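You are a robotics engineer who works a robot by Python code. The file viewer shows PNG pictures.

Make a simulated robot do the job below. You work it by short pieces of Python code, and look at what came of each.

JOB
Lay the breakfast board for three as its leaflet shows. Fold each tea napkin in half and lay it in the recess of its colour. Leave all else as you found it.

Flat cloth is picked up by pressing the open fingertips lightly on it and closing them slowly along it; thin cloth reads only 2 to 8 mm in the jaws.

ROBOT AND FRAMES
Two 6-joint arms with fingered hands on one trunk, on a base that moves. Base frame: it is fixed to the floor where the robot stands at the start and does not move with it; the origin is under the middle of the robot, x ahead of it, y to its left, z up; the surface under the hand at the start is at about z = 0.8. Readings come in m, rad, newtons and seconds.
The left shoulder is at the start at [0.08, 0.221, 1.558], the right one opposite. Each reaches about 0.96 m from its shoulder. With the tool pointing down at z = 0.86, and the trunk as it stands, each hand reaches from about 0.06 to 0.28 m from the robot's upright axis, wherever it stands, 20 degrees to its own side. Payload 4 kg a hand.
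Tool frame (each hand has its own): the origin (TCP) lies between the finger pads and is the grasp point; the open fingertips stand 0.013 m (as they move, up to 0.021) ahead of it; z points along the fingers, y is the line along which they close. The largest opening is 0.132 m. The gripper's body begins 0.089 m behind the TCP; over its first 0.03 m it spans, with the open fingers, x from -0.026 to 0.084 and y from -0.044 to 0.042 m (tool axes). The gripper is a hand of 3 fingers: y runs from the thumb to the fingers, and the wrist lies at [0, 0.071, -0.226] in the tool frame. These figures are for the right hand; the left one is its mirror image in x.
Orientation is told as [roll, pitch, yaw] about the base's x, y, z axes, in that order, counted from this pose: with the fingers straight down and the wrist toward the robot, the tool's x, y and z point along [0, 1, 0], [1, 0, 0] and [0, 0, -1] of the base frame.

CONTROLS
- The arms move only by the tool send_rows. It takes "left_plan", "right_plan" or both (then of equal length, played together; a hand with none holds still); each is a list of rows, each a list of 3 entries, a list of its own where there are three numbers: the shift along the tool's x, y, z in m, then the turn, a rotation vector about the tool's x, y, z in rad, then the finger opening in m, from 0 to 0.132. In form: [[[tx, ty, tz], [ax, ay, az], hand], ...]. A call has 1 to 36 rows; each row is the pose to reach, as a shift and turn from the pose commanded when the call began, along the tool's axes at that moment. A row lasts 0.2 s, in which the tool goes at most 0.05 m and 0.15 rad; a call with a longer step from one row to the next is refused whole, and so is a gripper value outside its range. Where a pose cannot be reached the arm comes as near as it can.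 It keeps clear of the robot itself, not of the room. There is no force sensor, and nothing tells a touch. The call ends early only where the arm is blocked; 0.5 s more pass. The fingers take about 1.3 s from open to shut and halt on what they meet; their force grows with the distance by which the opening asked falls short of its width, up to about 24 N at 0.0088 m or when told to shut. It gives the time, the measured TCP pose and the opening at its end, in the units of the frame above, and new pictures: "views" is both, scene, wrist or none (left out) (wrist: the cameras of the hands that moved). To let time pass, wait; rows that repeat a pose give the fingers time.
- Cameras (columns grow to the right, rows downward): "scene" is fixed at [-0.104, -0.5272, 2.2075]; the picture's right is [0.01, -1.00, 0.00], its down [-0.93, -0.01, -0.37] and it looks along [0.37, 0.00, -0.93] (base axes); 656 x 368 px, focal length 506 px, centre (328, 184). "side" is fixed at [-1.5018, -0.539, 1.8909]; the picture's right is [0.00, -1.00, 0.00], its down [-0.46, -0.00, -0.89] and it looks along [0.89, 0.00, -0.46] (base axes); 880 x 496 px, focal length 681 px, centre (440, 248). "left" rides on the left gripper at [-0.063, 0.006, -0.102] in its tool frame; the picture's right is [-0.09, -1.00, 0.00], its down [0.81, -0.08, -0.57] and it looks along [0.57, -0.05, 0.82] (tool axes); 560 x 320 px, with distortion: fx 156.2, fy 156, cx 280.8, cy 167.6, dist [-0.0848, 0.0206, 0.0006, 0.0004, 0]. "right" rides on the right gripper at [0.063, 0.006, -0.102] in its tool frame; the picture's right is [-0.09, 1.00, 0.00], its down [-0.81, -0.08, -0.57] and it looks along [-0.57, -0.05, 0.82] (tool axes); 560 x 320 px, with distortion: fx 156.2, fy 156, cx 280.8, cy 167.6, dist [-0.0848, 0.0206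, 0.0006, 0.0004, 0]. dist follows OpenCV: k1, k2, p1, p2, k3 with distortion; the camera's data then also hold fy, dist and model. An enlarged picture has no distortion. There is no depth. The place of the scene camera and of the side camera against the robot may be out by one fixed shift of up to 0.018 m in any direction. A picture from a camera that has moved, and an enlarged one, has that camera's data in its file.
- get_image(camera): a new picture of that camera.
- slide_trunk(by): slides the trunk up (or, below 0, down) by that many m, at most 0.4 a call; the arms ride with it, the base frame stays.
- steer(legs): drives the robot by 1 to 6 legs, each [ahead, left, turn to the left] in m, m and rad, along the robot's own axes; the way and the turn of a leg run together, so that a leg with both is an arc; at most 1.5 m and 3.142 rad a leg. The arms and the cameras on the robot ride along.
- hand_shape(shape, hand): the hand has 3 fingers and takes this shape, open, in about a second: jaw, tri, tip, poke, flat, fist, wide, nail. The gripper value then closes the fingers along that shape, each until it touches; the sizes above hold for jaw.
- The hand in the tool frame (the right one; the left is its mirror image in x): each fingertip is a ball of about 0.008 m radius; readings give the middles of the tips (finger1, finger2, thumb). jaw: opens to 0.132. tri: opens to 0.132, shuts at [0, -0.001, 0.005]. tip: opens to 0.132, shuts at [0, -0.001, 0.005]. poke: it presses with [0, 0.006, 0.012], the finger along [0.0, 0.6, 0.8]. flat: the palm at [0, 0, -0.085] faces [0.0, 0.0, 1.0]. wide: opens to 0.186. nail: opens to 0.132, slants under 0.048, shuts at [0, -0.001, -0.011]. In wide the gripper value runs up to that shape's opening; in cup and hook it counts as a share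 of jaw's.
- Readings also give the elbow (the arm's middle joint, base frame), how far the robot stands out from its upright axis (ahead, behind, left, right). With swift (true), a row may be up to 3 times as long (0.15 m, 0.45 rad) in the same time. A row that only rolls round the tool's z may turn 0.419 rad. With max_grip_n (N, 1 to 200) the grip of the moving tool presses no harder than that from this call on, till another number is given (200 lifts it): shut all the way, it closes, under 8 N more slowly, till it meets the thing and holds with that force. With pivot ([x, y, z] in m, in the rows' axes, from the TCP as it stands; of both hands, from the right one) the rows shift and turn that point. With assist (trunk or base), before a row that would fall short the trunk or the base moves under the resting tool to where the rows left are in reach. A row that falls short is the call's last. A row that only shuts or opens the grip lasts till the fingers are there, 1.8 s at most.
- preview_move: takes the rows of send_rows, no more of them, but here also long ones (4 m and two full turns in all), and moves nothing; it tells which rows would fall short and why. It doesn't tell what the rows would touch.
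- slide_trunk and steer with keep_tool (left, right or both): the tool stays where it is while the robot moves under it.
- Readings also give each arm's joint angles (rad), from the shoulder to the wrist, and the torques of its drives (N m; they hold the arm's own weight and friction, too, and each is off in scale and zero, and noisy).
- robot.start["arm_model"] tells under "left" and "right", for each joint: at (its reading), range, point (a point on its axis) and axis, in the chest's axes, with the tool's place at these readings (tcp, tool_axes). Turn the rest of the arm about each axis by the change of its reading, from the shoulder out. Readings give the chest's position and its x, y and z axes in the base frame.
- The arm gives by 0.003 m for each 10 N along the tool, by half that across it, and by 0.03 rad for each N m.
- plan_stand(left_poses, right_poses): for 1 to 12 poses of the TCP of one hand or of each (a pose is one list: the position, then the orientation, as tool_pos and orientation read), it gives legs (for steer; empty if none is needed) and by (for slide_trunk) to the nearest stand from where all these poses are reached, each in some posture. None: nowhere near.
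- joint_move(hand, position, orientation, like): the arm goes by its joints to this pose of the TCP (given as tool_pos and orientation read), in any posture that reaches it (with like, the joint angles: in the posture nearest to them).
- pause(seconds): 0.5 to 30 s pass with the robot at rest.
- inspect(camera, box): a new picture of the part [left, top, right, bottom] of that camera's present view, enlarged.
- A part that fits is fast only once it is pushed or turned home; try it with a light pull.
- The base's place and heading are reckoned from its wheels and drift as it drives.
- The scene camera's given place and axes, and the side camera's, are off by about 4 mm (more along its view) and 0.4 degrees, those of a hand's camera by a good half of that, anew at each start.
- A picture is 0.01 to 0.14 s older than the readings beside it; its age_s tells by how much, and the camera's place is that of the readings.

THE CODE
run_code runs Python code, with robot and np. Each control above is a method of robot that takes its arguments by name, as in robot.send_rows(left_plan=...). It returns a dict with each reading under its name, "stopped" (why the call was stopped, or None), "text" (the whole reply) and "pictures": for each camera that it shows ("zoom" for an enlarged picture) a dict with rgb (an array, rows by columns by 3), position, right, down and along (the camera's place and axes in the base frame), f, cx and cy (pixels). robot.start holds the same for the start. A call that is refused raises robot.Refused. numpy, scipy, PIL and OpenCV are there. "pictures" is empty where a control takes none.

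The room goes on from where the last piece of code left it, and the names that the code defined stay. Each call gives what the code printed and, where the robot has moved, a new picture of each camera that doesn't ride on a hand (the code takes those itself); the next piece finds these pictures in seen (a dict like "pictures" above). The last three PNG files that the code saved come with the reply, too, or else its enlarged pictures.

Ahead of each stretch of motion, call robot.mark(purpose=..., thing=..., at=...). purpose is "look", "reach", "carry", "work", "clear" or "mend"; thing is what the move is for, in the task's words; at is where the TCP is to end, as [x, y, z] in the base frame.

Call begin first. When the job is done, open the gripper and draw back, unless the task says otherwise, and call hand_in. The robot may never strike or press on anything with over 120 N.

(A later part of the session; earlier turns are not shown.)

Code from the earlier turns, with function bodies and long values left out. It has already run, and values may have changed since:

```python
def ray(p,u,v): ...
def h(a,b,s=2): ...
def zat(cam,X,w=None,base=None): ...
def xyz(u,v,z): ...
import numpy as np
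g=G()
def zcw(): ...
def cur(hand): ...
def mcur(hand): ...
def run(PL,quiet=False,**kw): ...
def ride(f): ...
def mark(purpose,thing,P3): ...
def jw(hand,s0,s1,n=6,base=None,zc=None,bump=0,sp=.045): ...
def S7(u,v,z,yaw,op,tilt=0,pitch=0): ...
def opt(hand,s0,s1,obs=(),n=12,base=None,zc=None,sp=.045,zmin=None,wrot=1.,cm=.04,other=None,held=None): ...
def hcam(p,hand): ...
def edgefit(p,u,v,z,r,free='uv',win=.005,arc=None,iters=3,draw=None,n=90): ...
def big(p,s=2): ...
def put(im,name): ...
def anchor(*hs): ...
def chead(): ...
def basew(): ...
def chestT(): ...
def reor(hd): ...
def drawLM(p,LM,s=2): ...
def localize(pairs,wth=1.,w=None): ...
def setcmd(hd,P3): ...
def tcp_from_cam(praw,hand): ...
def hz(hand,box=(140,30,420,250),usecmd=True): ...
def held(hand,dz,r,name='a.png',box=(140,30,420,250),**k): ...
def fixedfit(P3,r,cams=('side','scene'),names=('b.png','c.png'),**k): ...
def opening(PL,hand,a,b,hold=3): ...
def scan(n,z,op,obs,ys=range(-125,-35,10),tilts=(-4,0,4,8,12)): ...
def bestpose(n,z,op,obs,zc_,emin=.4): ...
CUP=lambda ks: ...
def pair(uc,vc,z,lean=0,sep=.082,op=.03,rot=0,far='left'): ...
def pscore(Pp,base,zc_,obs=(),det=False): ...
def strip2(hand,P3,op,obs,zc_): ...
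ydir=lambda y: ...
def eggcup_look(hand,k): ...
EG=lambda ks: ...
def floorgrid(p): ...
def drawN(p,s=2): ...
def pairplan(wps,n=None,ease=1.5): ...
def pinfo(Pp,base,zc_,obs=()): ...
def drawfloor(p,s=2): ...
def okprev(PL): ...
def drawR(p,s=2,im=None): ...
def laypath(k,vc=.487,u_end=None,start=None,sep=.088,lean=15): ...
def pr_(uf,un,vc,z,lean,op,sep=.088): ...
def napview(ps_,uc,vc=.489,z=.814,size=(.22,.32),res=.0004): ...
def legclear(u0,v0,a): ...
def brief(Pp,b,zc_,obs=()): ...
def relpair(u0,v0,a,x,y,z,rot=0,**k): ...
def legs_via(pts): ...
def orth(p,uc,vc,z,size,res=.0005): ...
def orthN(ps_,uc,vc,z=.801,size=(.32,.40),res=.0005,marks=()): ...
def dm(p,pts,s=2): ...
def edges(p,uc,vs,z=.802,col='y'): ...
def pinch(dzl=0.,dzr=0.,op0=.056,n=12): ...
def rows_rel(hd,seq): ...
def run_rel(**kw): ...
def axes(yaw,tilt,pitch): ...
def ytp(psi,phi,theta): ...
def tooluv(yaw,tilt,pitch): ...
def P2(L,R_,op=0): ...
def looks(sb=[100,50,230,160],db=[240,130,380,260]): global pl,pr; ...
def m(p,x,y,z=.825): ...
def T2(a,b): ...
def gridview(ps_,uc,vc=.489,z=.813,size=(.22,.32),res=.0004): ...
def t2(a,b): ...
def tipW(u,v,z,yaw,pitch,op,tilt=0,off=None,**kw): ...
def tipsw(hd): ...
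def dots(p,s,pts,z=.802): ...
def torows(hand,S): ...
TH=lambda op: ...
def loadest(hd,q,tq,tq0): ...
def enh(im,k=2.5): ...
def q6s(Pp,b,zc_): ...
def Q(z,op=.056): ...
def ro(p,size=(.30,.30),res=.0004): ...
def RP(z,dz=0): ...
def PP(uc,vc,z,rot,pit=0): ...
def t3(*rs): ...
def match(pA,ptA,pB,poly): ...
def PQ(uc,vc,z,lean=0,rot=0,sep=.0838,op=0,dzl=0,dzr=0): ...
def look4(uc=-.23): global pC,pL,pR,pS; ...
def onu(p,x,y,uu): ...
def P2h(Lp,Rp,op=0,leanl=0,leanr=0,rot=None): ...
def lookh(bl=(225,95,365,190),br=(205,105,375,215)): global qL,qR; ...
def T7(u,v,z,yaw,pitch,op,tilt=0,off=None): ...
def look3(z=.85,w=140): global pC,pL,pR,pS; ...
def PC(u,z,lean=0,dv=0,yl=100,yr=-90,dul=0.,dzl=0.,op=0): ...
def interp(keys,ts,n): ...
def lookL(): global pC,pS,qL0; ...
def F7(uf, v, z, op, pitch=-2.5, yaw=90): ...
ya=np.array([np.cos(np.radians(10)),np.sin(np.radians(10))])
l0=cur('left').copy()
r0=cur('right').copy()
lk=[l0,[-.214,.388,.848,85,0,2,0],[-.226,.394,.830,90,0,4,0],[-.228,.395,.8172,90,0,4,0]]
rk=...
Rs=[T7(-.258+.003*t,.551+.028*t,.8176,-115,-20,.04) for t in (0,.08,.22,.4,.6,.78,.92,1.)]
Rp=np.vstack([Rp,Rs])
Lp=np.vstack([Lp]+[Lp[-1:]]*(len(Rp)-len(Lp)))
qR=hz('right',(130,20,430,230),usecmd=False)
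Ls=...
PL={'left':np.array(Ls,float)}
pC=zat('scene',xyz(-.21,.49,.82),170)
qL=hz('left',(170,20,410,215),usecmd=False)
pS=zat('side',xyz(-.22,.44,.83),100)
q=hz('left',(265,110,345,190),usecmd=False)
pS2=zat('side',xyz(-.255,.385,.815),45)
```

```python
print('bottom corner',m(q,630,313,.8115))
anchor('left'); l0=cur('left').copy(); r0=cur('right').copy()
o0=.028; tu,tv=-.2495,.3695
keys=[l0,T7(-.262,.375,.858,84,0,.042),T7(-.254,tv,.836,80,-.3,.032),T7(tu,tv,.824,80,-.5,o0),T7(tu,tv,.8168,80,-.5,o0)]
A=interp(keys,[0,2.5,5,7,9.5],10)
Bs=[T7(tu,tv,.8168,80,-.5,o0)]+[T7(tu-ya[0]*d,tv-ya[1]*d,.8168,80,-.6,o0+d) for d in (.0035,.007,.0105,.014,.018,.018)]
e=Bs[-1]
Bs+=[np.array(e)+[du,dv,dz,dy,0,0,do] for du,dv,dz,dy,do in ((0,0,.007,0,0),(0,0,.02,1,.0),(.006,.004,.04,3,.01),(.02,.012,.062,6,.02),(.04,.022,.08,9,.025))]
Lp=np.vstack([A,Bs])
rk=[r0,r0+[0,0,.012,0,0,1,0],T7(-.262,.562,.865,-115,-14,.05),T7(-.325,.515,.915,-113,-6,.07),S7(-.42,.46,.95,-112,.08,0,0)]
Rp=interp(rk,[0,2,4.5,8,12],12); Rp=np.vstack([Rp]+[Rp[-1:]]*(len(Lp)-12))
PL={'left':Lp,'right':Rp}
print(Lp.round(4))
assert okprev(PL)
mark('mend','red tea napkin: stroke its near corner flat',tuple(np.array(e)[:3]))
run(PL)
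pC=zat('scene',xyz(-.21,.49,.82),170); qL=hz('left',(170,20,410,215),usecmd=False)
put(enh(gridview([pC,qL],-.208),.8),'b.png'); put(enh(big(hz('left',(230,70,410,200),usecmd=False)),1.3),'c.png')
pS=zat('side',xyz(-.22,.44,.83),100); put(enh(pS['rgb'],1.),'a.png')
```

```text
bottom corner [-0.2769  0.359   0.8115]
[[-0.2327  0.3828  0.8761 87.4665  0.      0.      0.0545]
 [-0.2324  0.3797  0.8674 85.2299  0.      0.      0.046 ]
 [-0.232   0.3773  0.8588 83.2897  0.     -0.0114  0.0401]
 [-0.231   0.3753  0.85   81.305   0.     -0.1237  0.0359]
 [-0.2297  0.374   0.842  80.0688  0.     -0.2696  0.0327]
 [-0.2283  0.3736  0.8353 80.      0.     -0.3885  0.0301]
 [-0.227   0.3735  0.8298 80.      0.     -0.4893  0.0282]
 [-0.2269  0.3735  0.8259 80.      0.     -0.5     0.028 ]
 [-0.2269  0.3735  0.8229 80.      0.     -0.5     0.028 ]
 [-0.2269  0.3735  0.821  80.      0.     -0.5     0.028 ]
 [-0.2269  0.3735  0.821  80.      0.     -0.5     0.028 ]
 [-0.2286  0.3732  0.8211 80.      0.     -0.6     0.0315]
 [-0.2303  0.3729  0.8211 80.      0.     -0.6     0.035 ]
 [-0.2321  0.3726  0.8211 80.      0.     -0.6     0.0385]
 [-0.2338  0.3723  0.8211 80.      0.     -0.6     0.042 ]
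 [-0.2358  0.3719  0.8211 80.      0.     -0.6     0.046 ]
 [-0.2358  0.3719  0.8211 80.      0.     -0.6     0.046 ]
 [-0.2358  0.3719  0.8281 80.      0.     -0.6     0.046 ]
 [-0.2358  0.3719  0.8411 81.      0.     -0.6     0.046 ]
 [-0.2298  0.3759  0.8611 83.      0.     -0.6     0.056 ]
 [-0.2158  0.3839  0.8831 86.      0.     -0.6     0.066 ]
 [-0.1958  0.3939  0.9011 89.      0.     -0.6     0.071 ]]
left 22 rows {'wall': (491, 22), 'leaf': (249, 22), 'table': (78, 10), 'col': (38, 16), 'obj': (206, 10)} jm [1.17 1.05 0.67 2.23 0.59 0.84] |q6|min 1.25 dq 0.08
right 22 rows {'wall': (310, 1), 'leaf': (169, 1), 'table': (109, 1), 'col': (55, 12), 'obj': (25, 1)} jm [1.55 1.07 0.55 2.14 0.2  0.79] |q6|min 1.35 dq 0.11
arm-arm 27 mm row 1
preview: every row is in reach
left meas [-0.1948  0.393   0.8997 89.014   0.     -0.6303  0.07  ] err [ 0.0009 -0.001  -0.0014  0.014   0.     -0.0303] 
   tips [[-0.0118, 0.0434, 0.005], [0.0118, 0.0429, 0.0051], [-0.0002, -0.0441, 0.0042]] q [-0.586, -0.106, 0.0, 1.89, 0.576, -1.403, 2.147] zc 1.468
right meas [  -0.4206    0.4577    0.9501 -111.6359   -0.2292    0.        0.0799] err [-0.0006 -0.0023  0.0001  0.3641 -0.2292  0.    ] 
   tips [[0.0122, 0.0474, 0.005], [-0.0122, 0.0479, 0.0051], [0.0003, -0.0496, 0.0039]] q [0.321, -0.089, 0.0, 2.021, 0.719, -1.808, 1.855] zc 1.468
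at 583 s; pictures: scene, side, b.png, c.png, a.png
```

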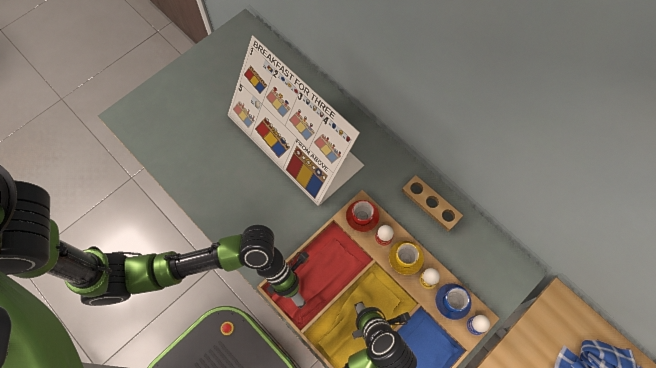

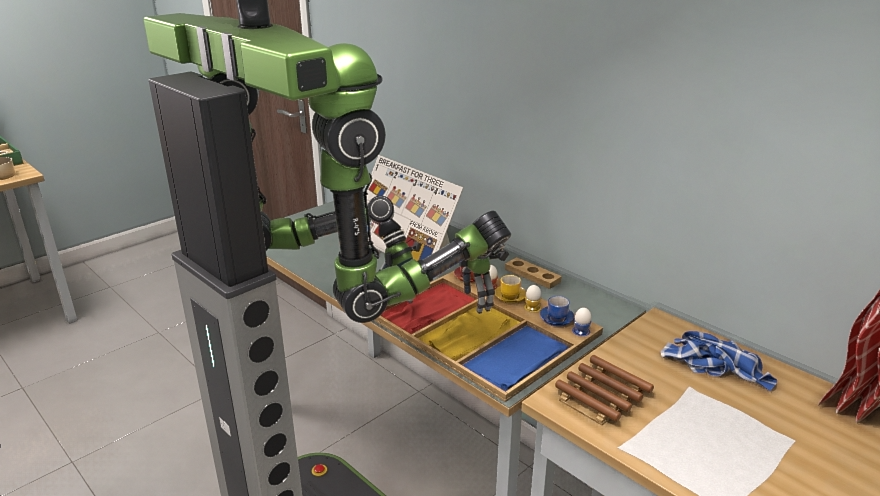

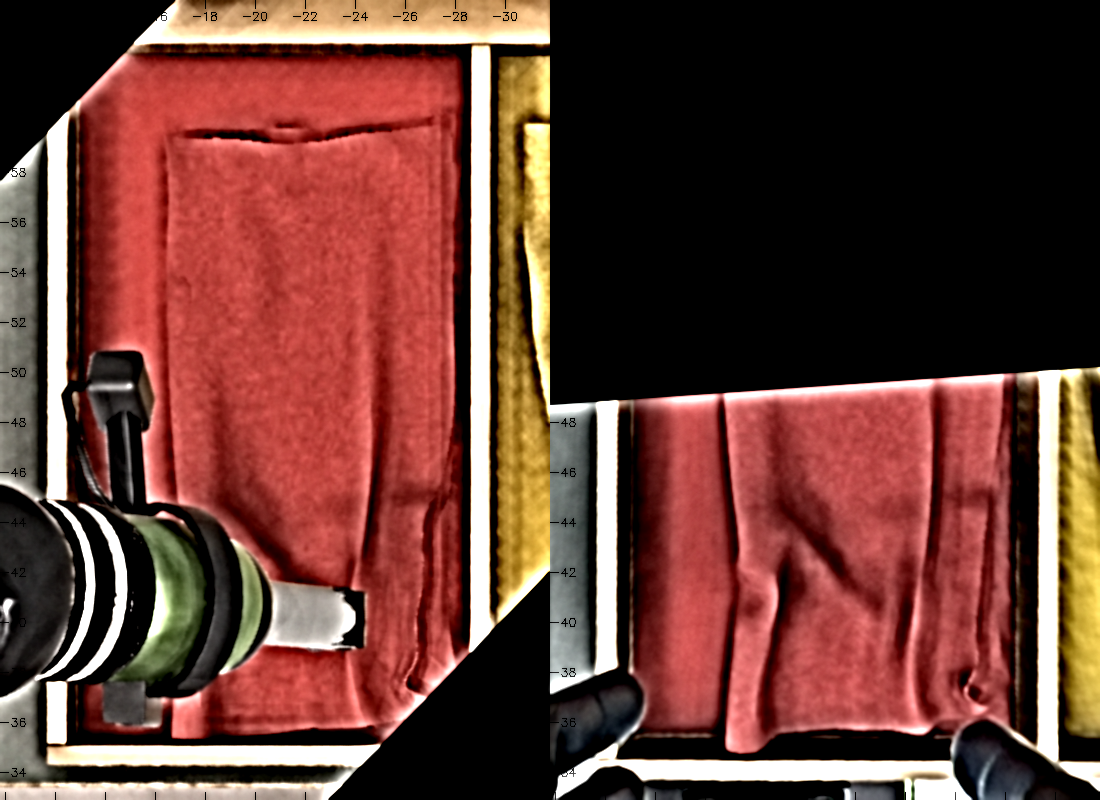

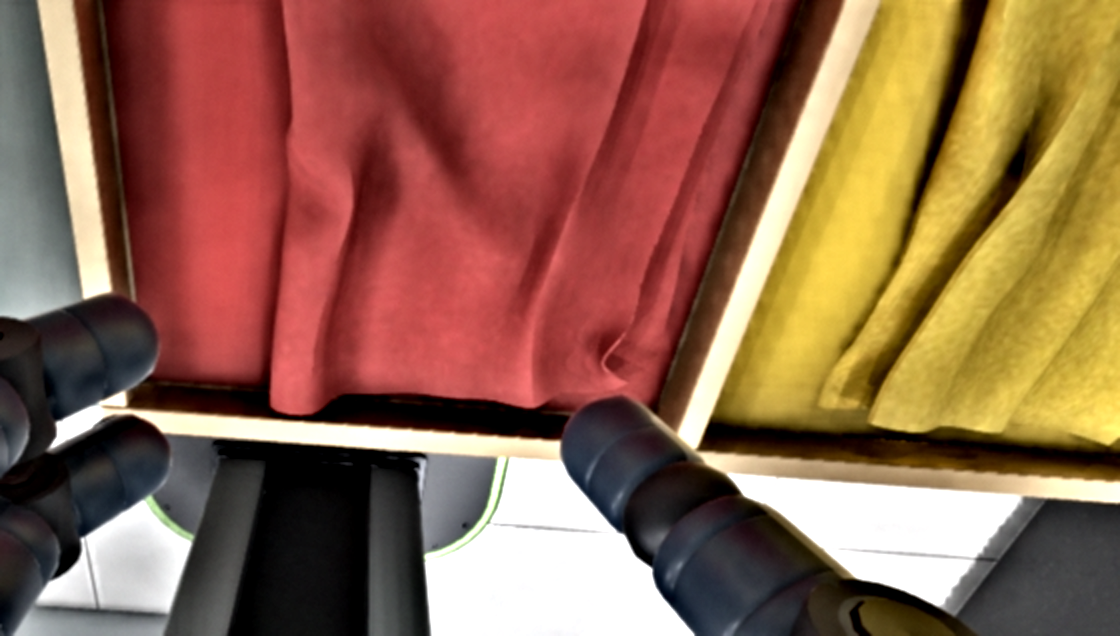

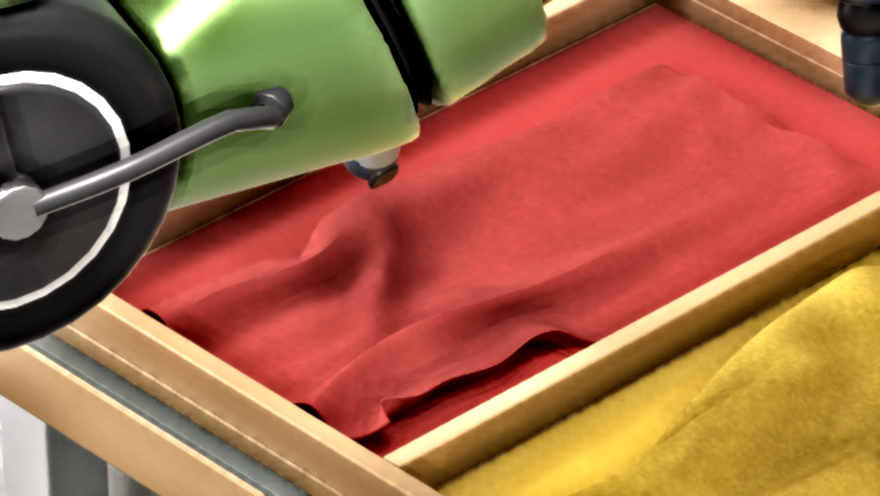

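```python
qR=hz('right',(110,20,430,230),usecmd=False); qL=hz('left',(300,40,520,230),usecmd=False)
put(np.vstack([enh(big(qR),.8),enh(big(qL),.8)]),'c.png')
pS=zat('side',xyz(-.37,.44,.82),110); put(enh(pS['rgb'],1.),'a.png')
pC=zat('scene',xyz(-.376,.49,.82),170)
put(enh(gridview([pC,qR],-.376),.8),'b.png')
```

```text
at 583 s; pictures: c.png, a.png, b.png
```

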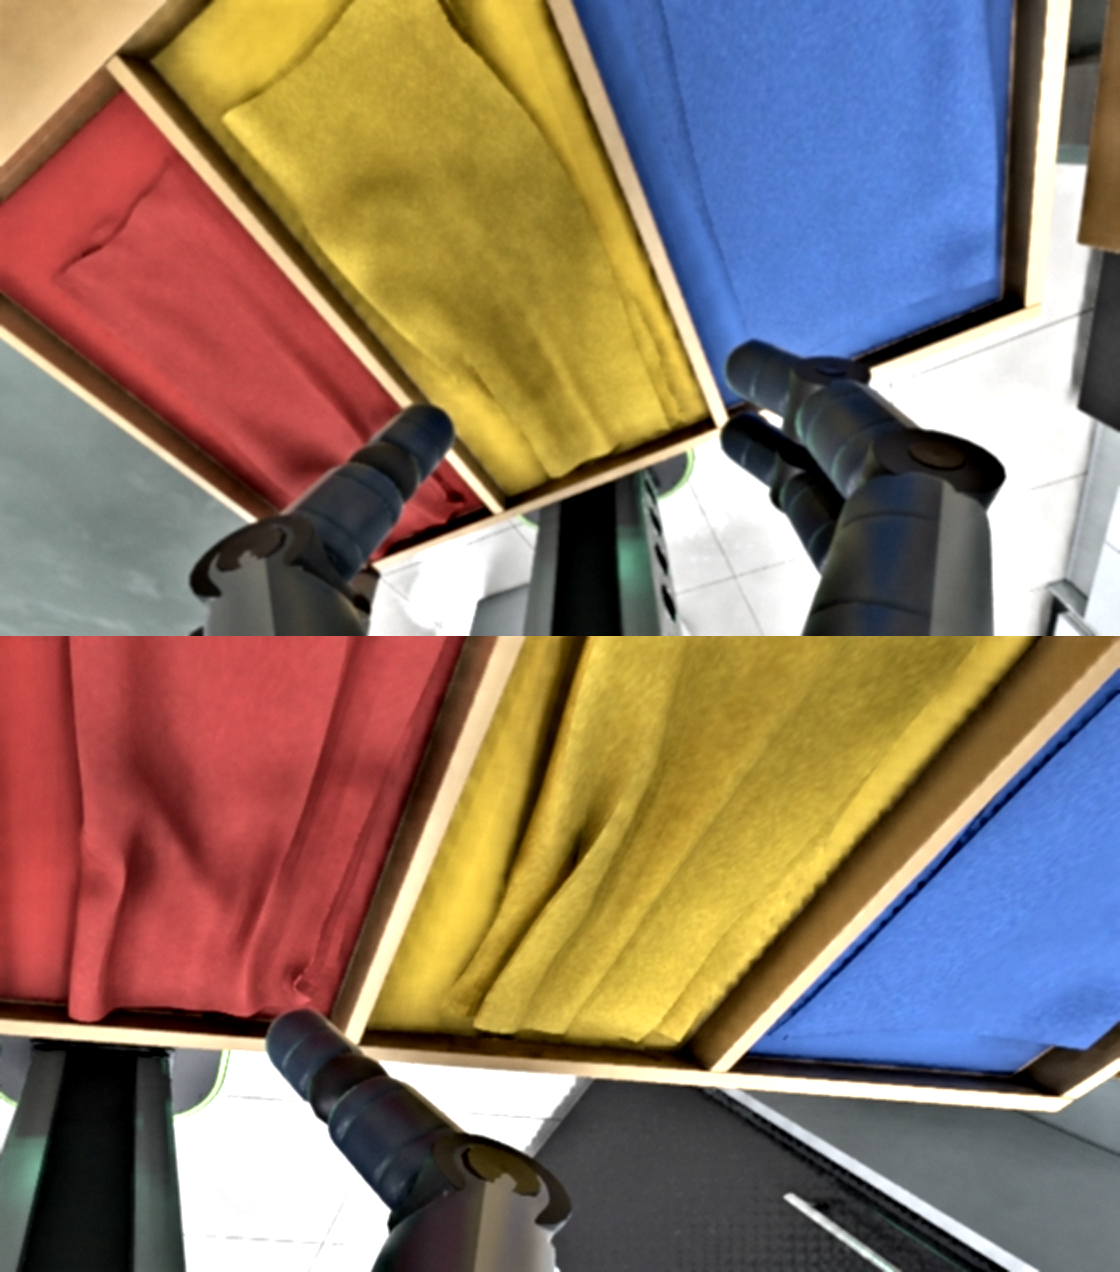

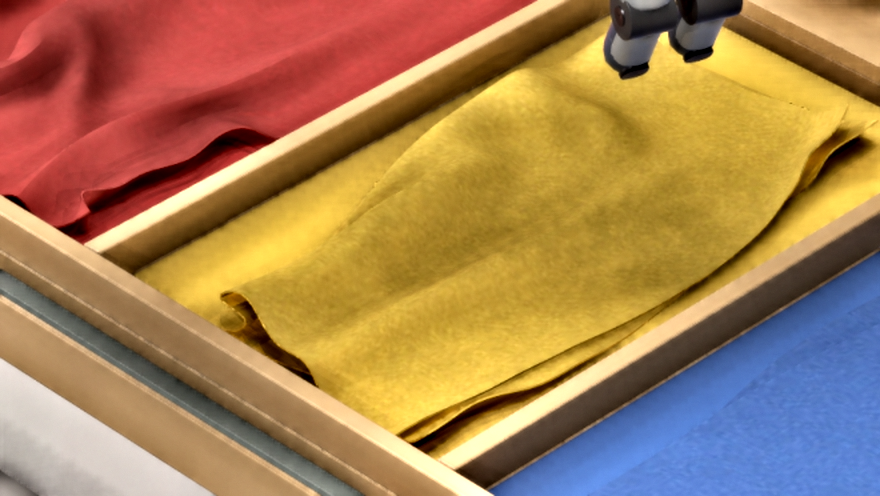

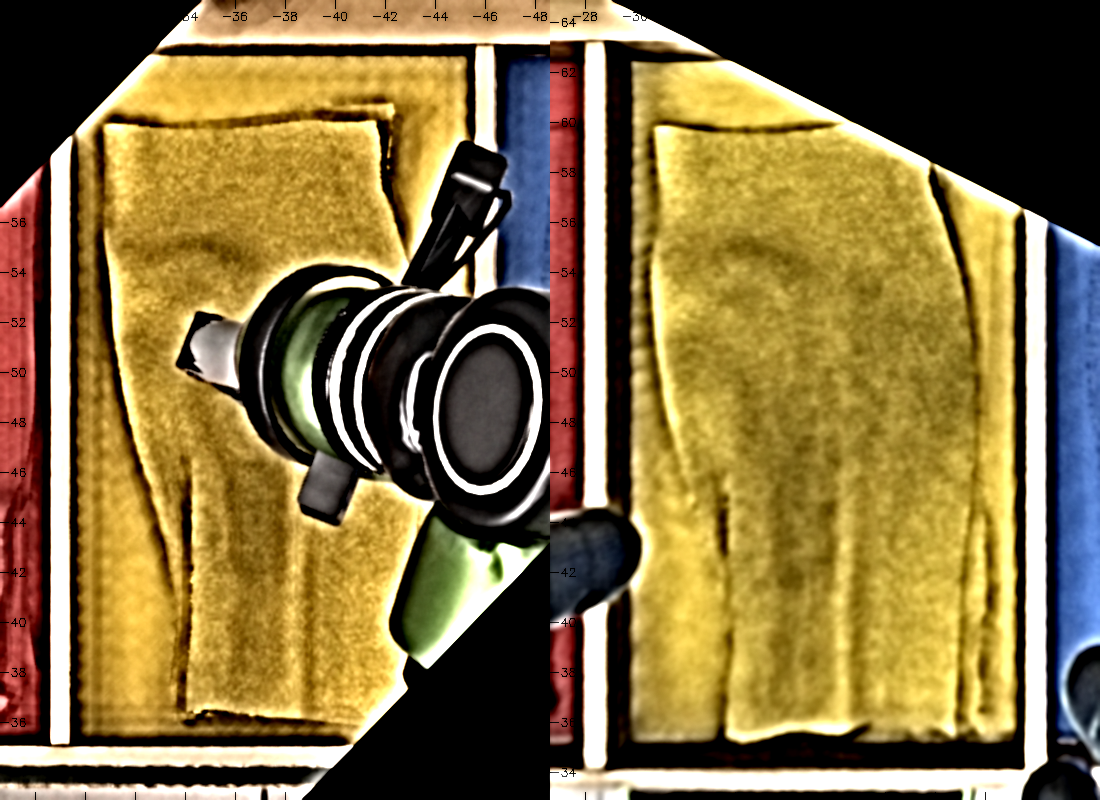

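```python
mark('clear','breakfast board',(-.195,.16,.90))
r=ride(lambda: robot.steer(legs=[[-.23,0,0]]))
pC=zat('scene',xyz(-.376,.55,.83),330); put(big(pC),'a.png')
pS=zat('side',xyz(-.376,.55,.84),260); put(pS['rgb'],'b.png')
ims=[gridview([zat('scene',xyz(uc,.47,.82),190)],uc) for uc in (-.208,-.376,-.5435)]
put(enh(np.hstack(ims),.6),'c.png')
print(mcur('left'),mcur('right'))
```

```text
stopped None base uv [-0.1621 -0.1957] a 0.51 zc 1.4687
[-0.1952  0.1644  0.8988 89.0747  0.3438 -0.573   0.0703] [  -0.4204    0.2317    0.9488 -111.465    -0.3438   -0.1719    0.0799]
at 584 s; pictures: scene, side, a.png, b.png, c.png
```

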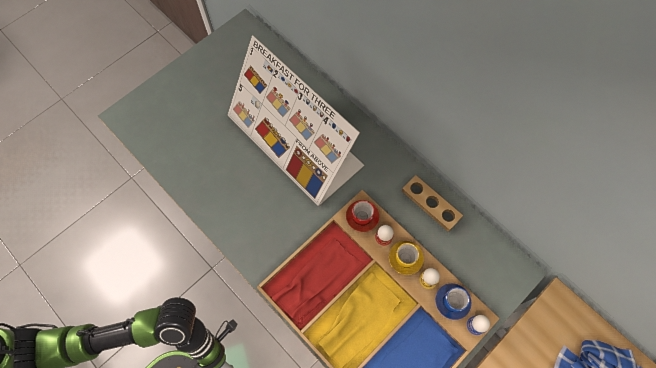

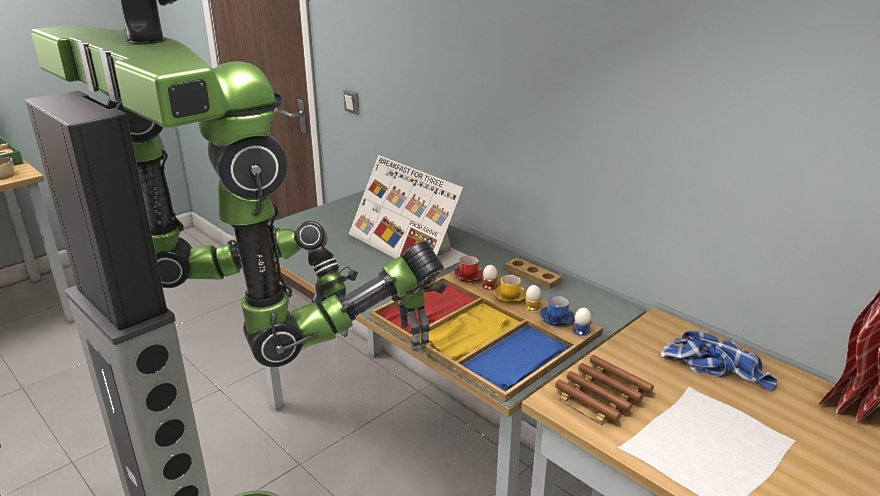

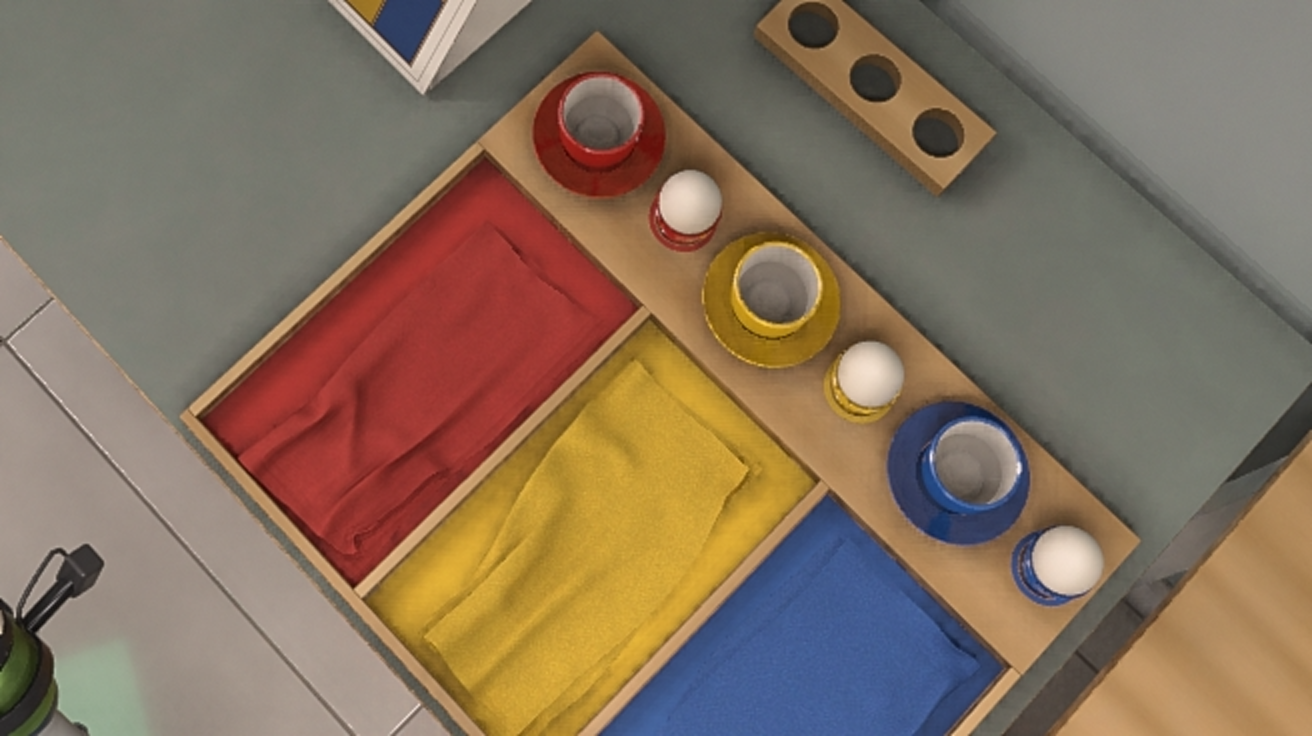

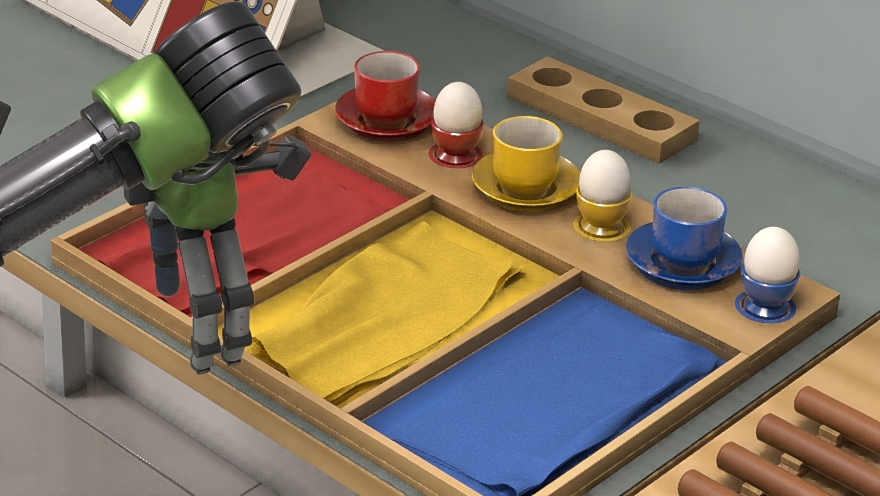

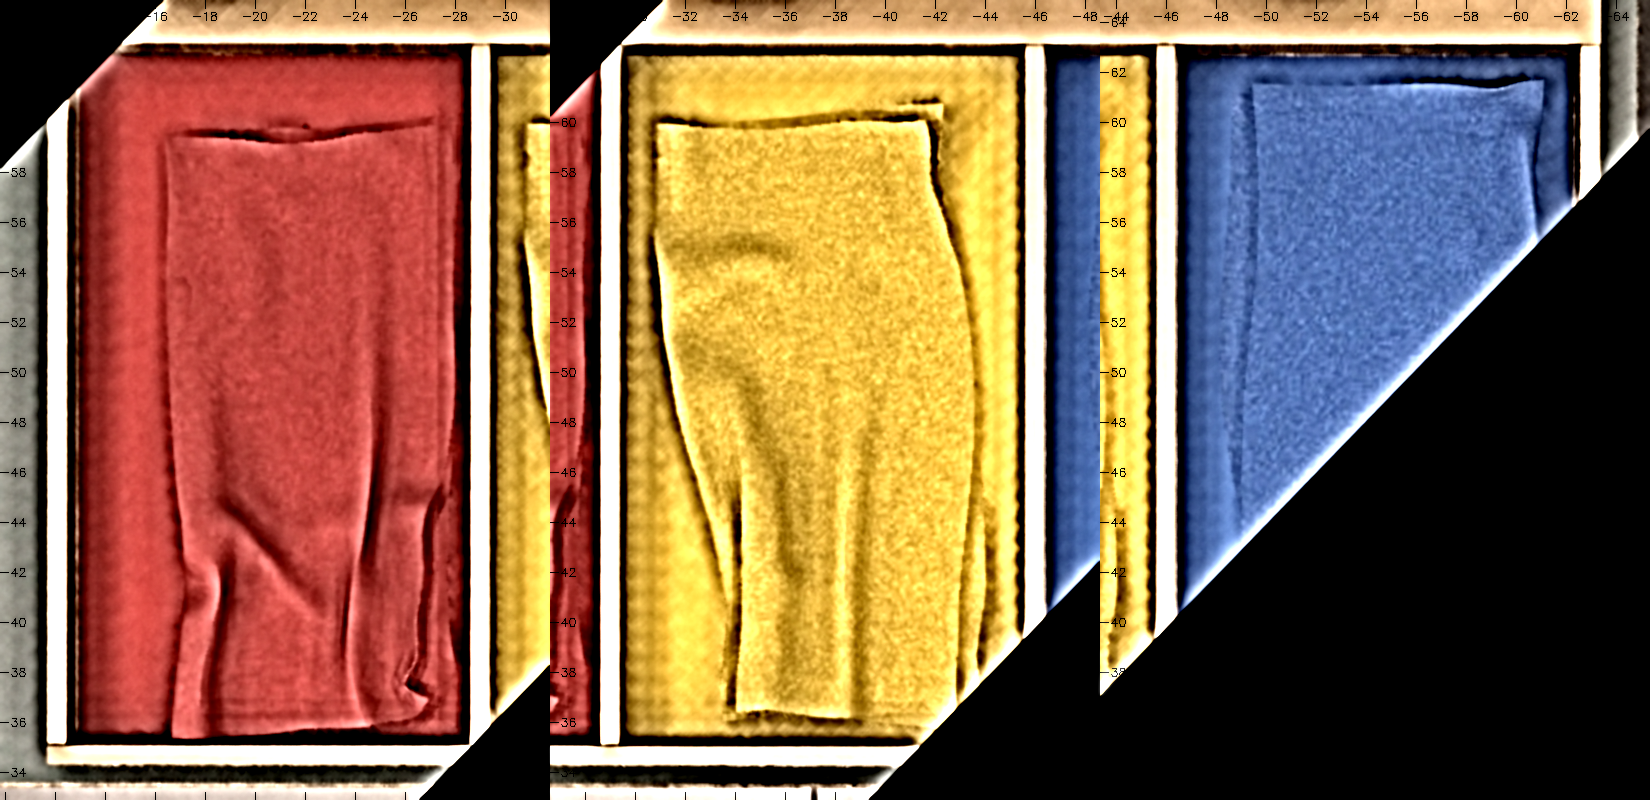

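```python
s0=robot.start['pictures']; 
n1=robot.get_image(camera='scene')['pictures']['scene']['rgb']; n2=robot.get_image(camera='side')['pictures']['side']['rgb']
put(np.vstack([s0['scene']['rgb'],n1]),'a.png'); put(np.vstack([s0['side']['rgb'],n2]),'b.png')
pl=zat('scene',xyz(.15,.71,.93),200); put(big(pl),'c.png')
```

```text
at 584 s; pictures: a.png, b.png, c.png
```

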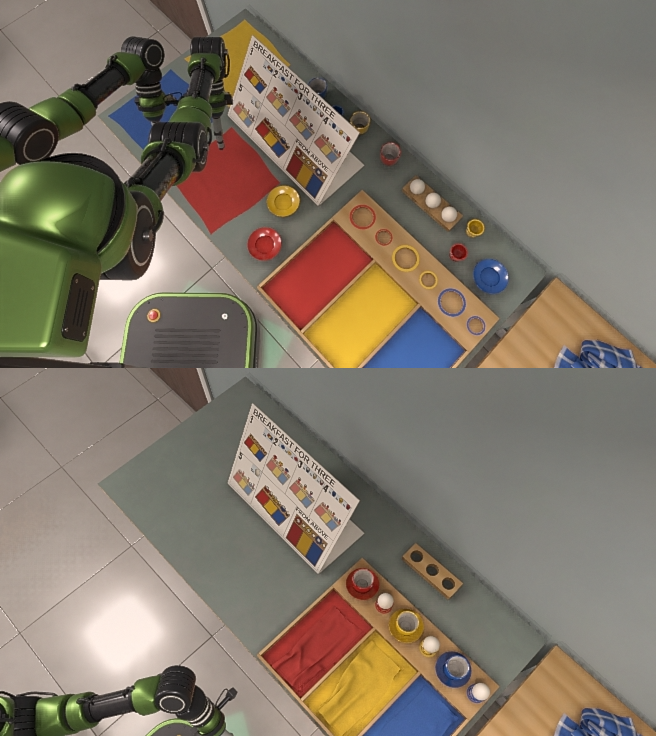

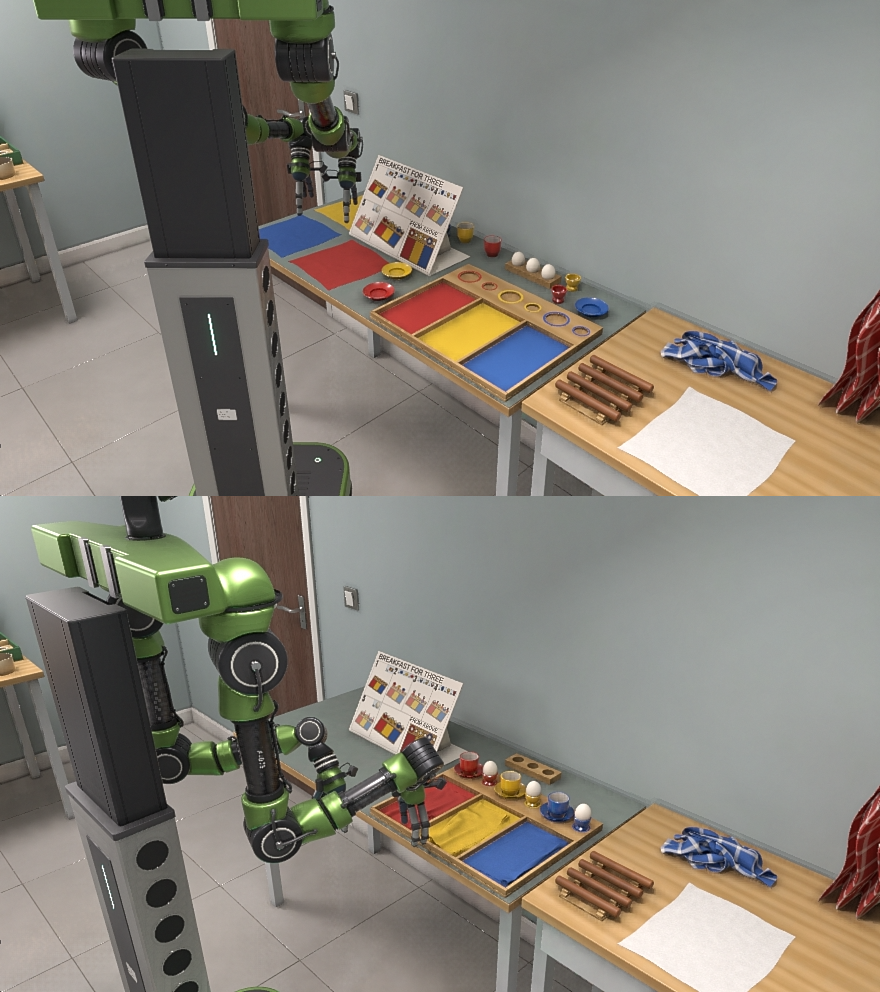

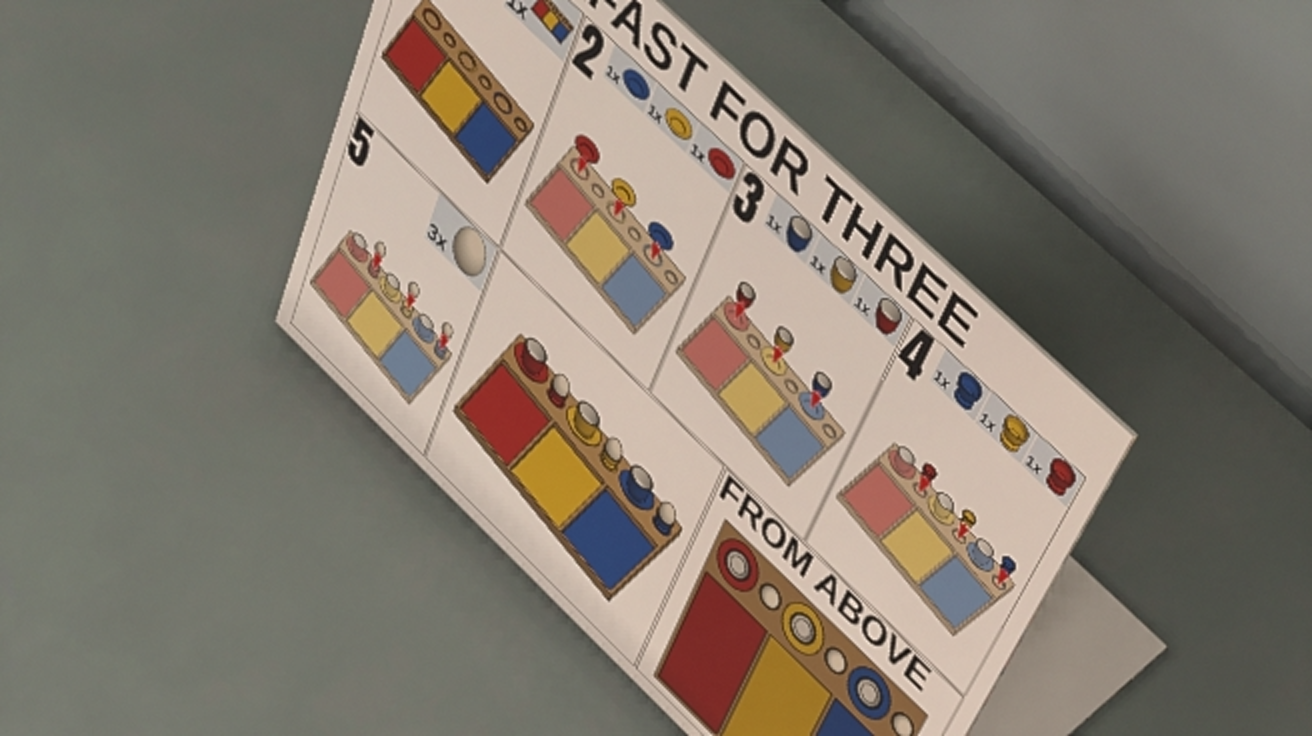

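Request:
hand_in()

```text
Handed in.
```

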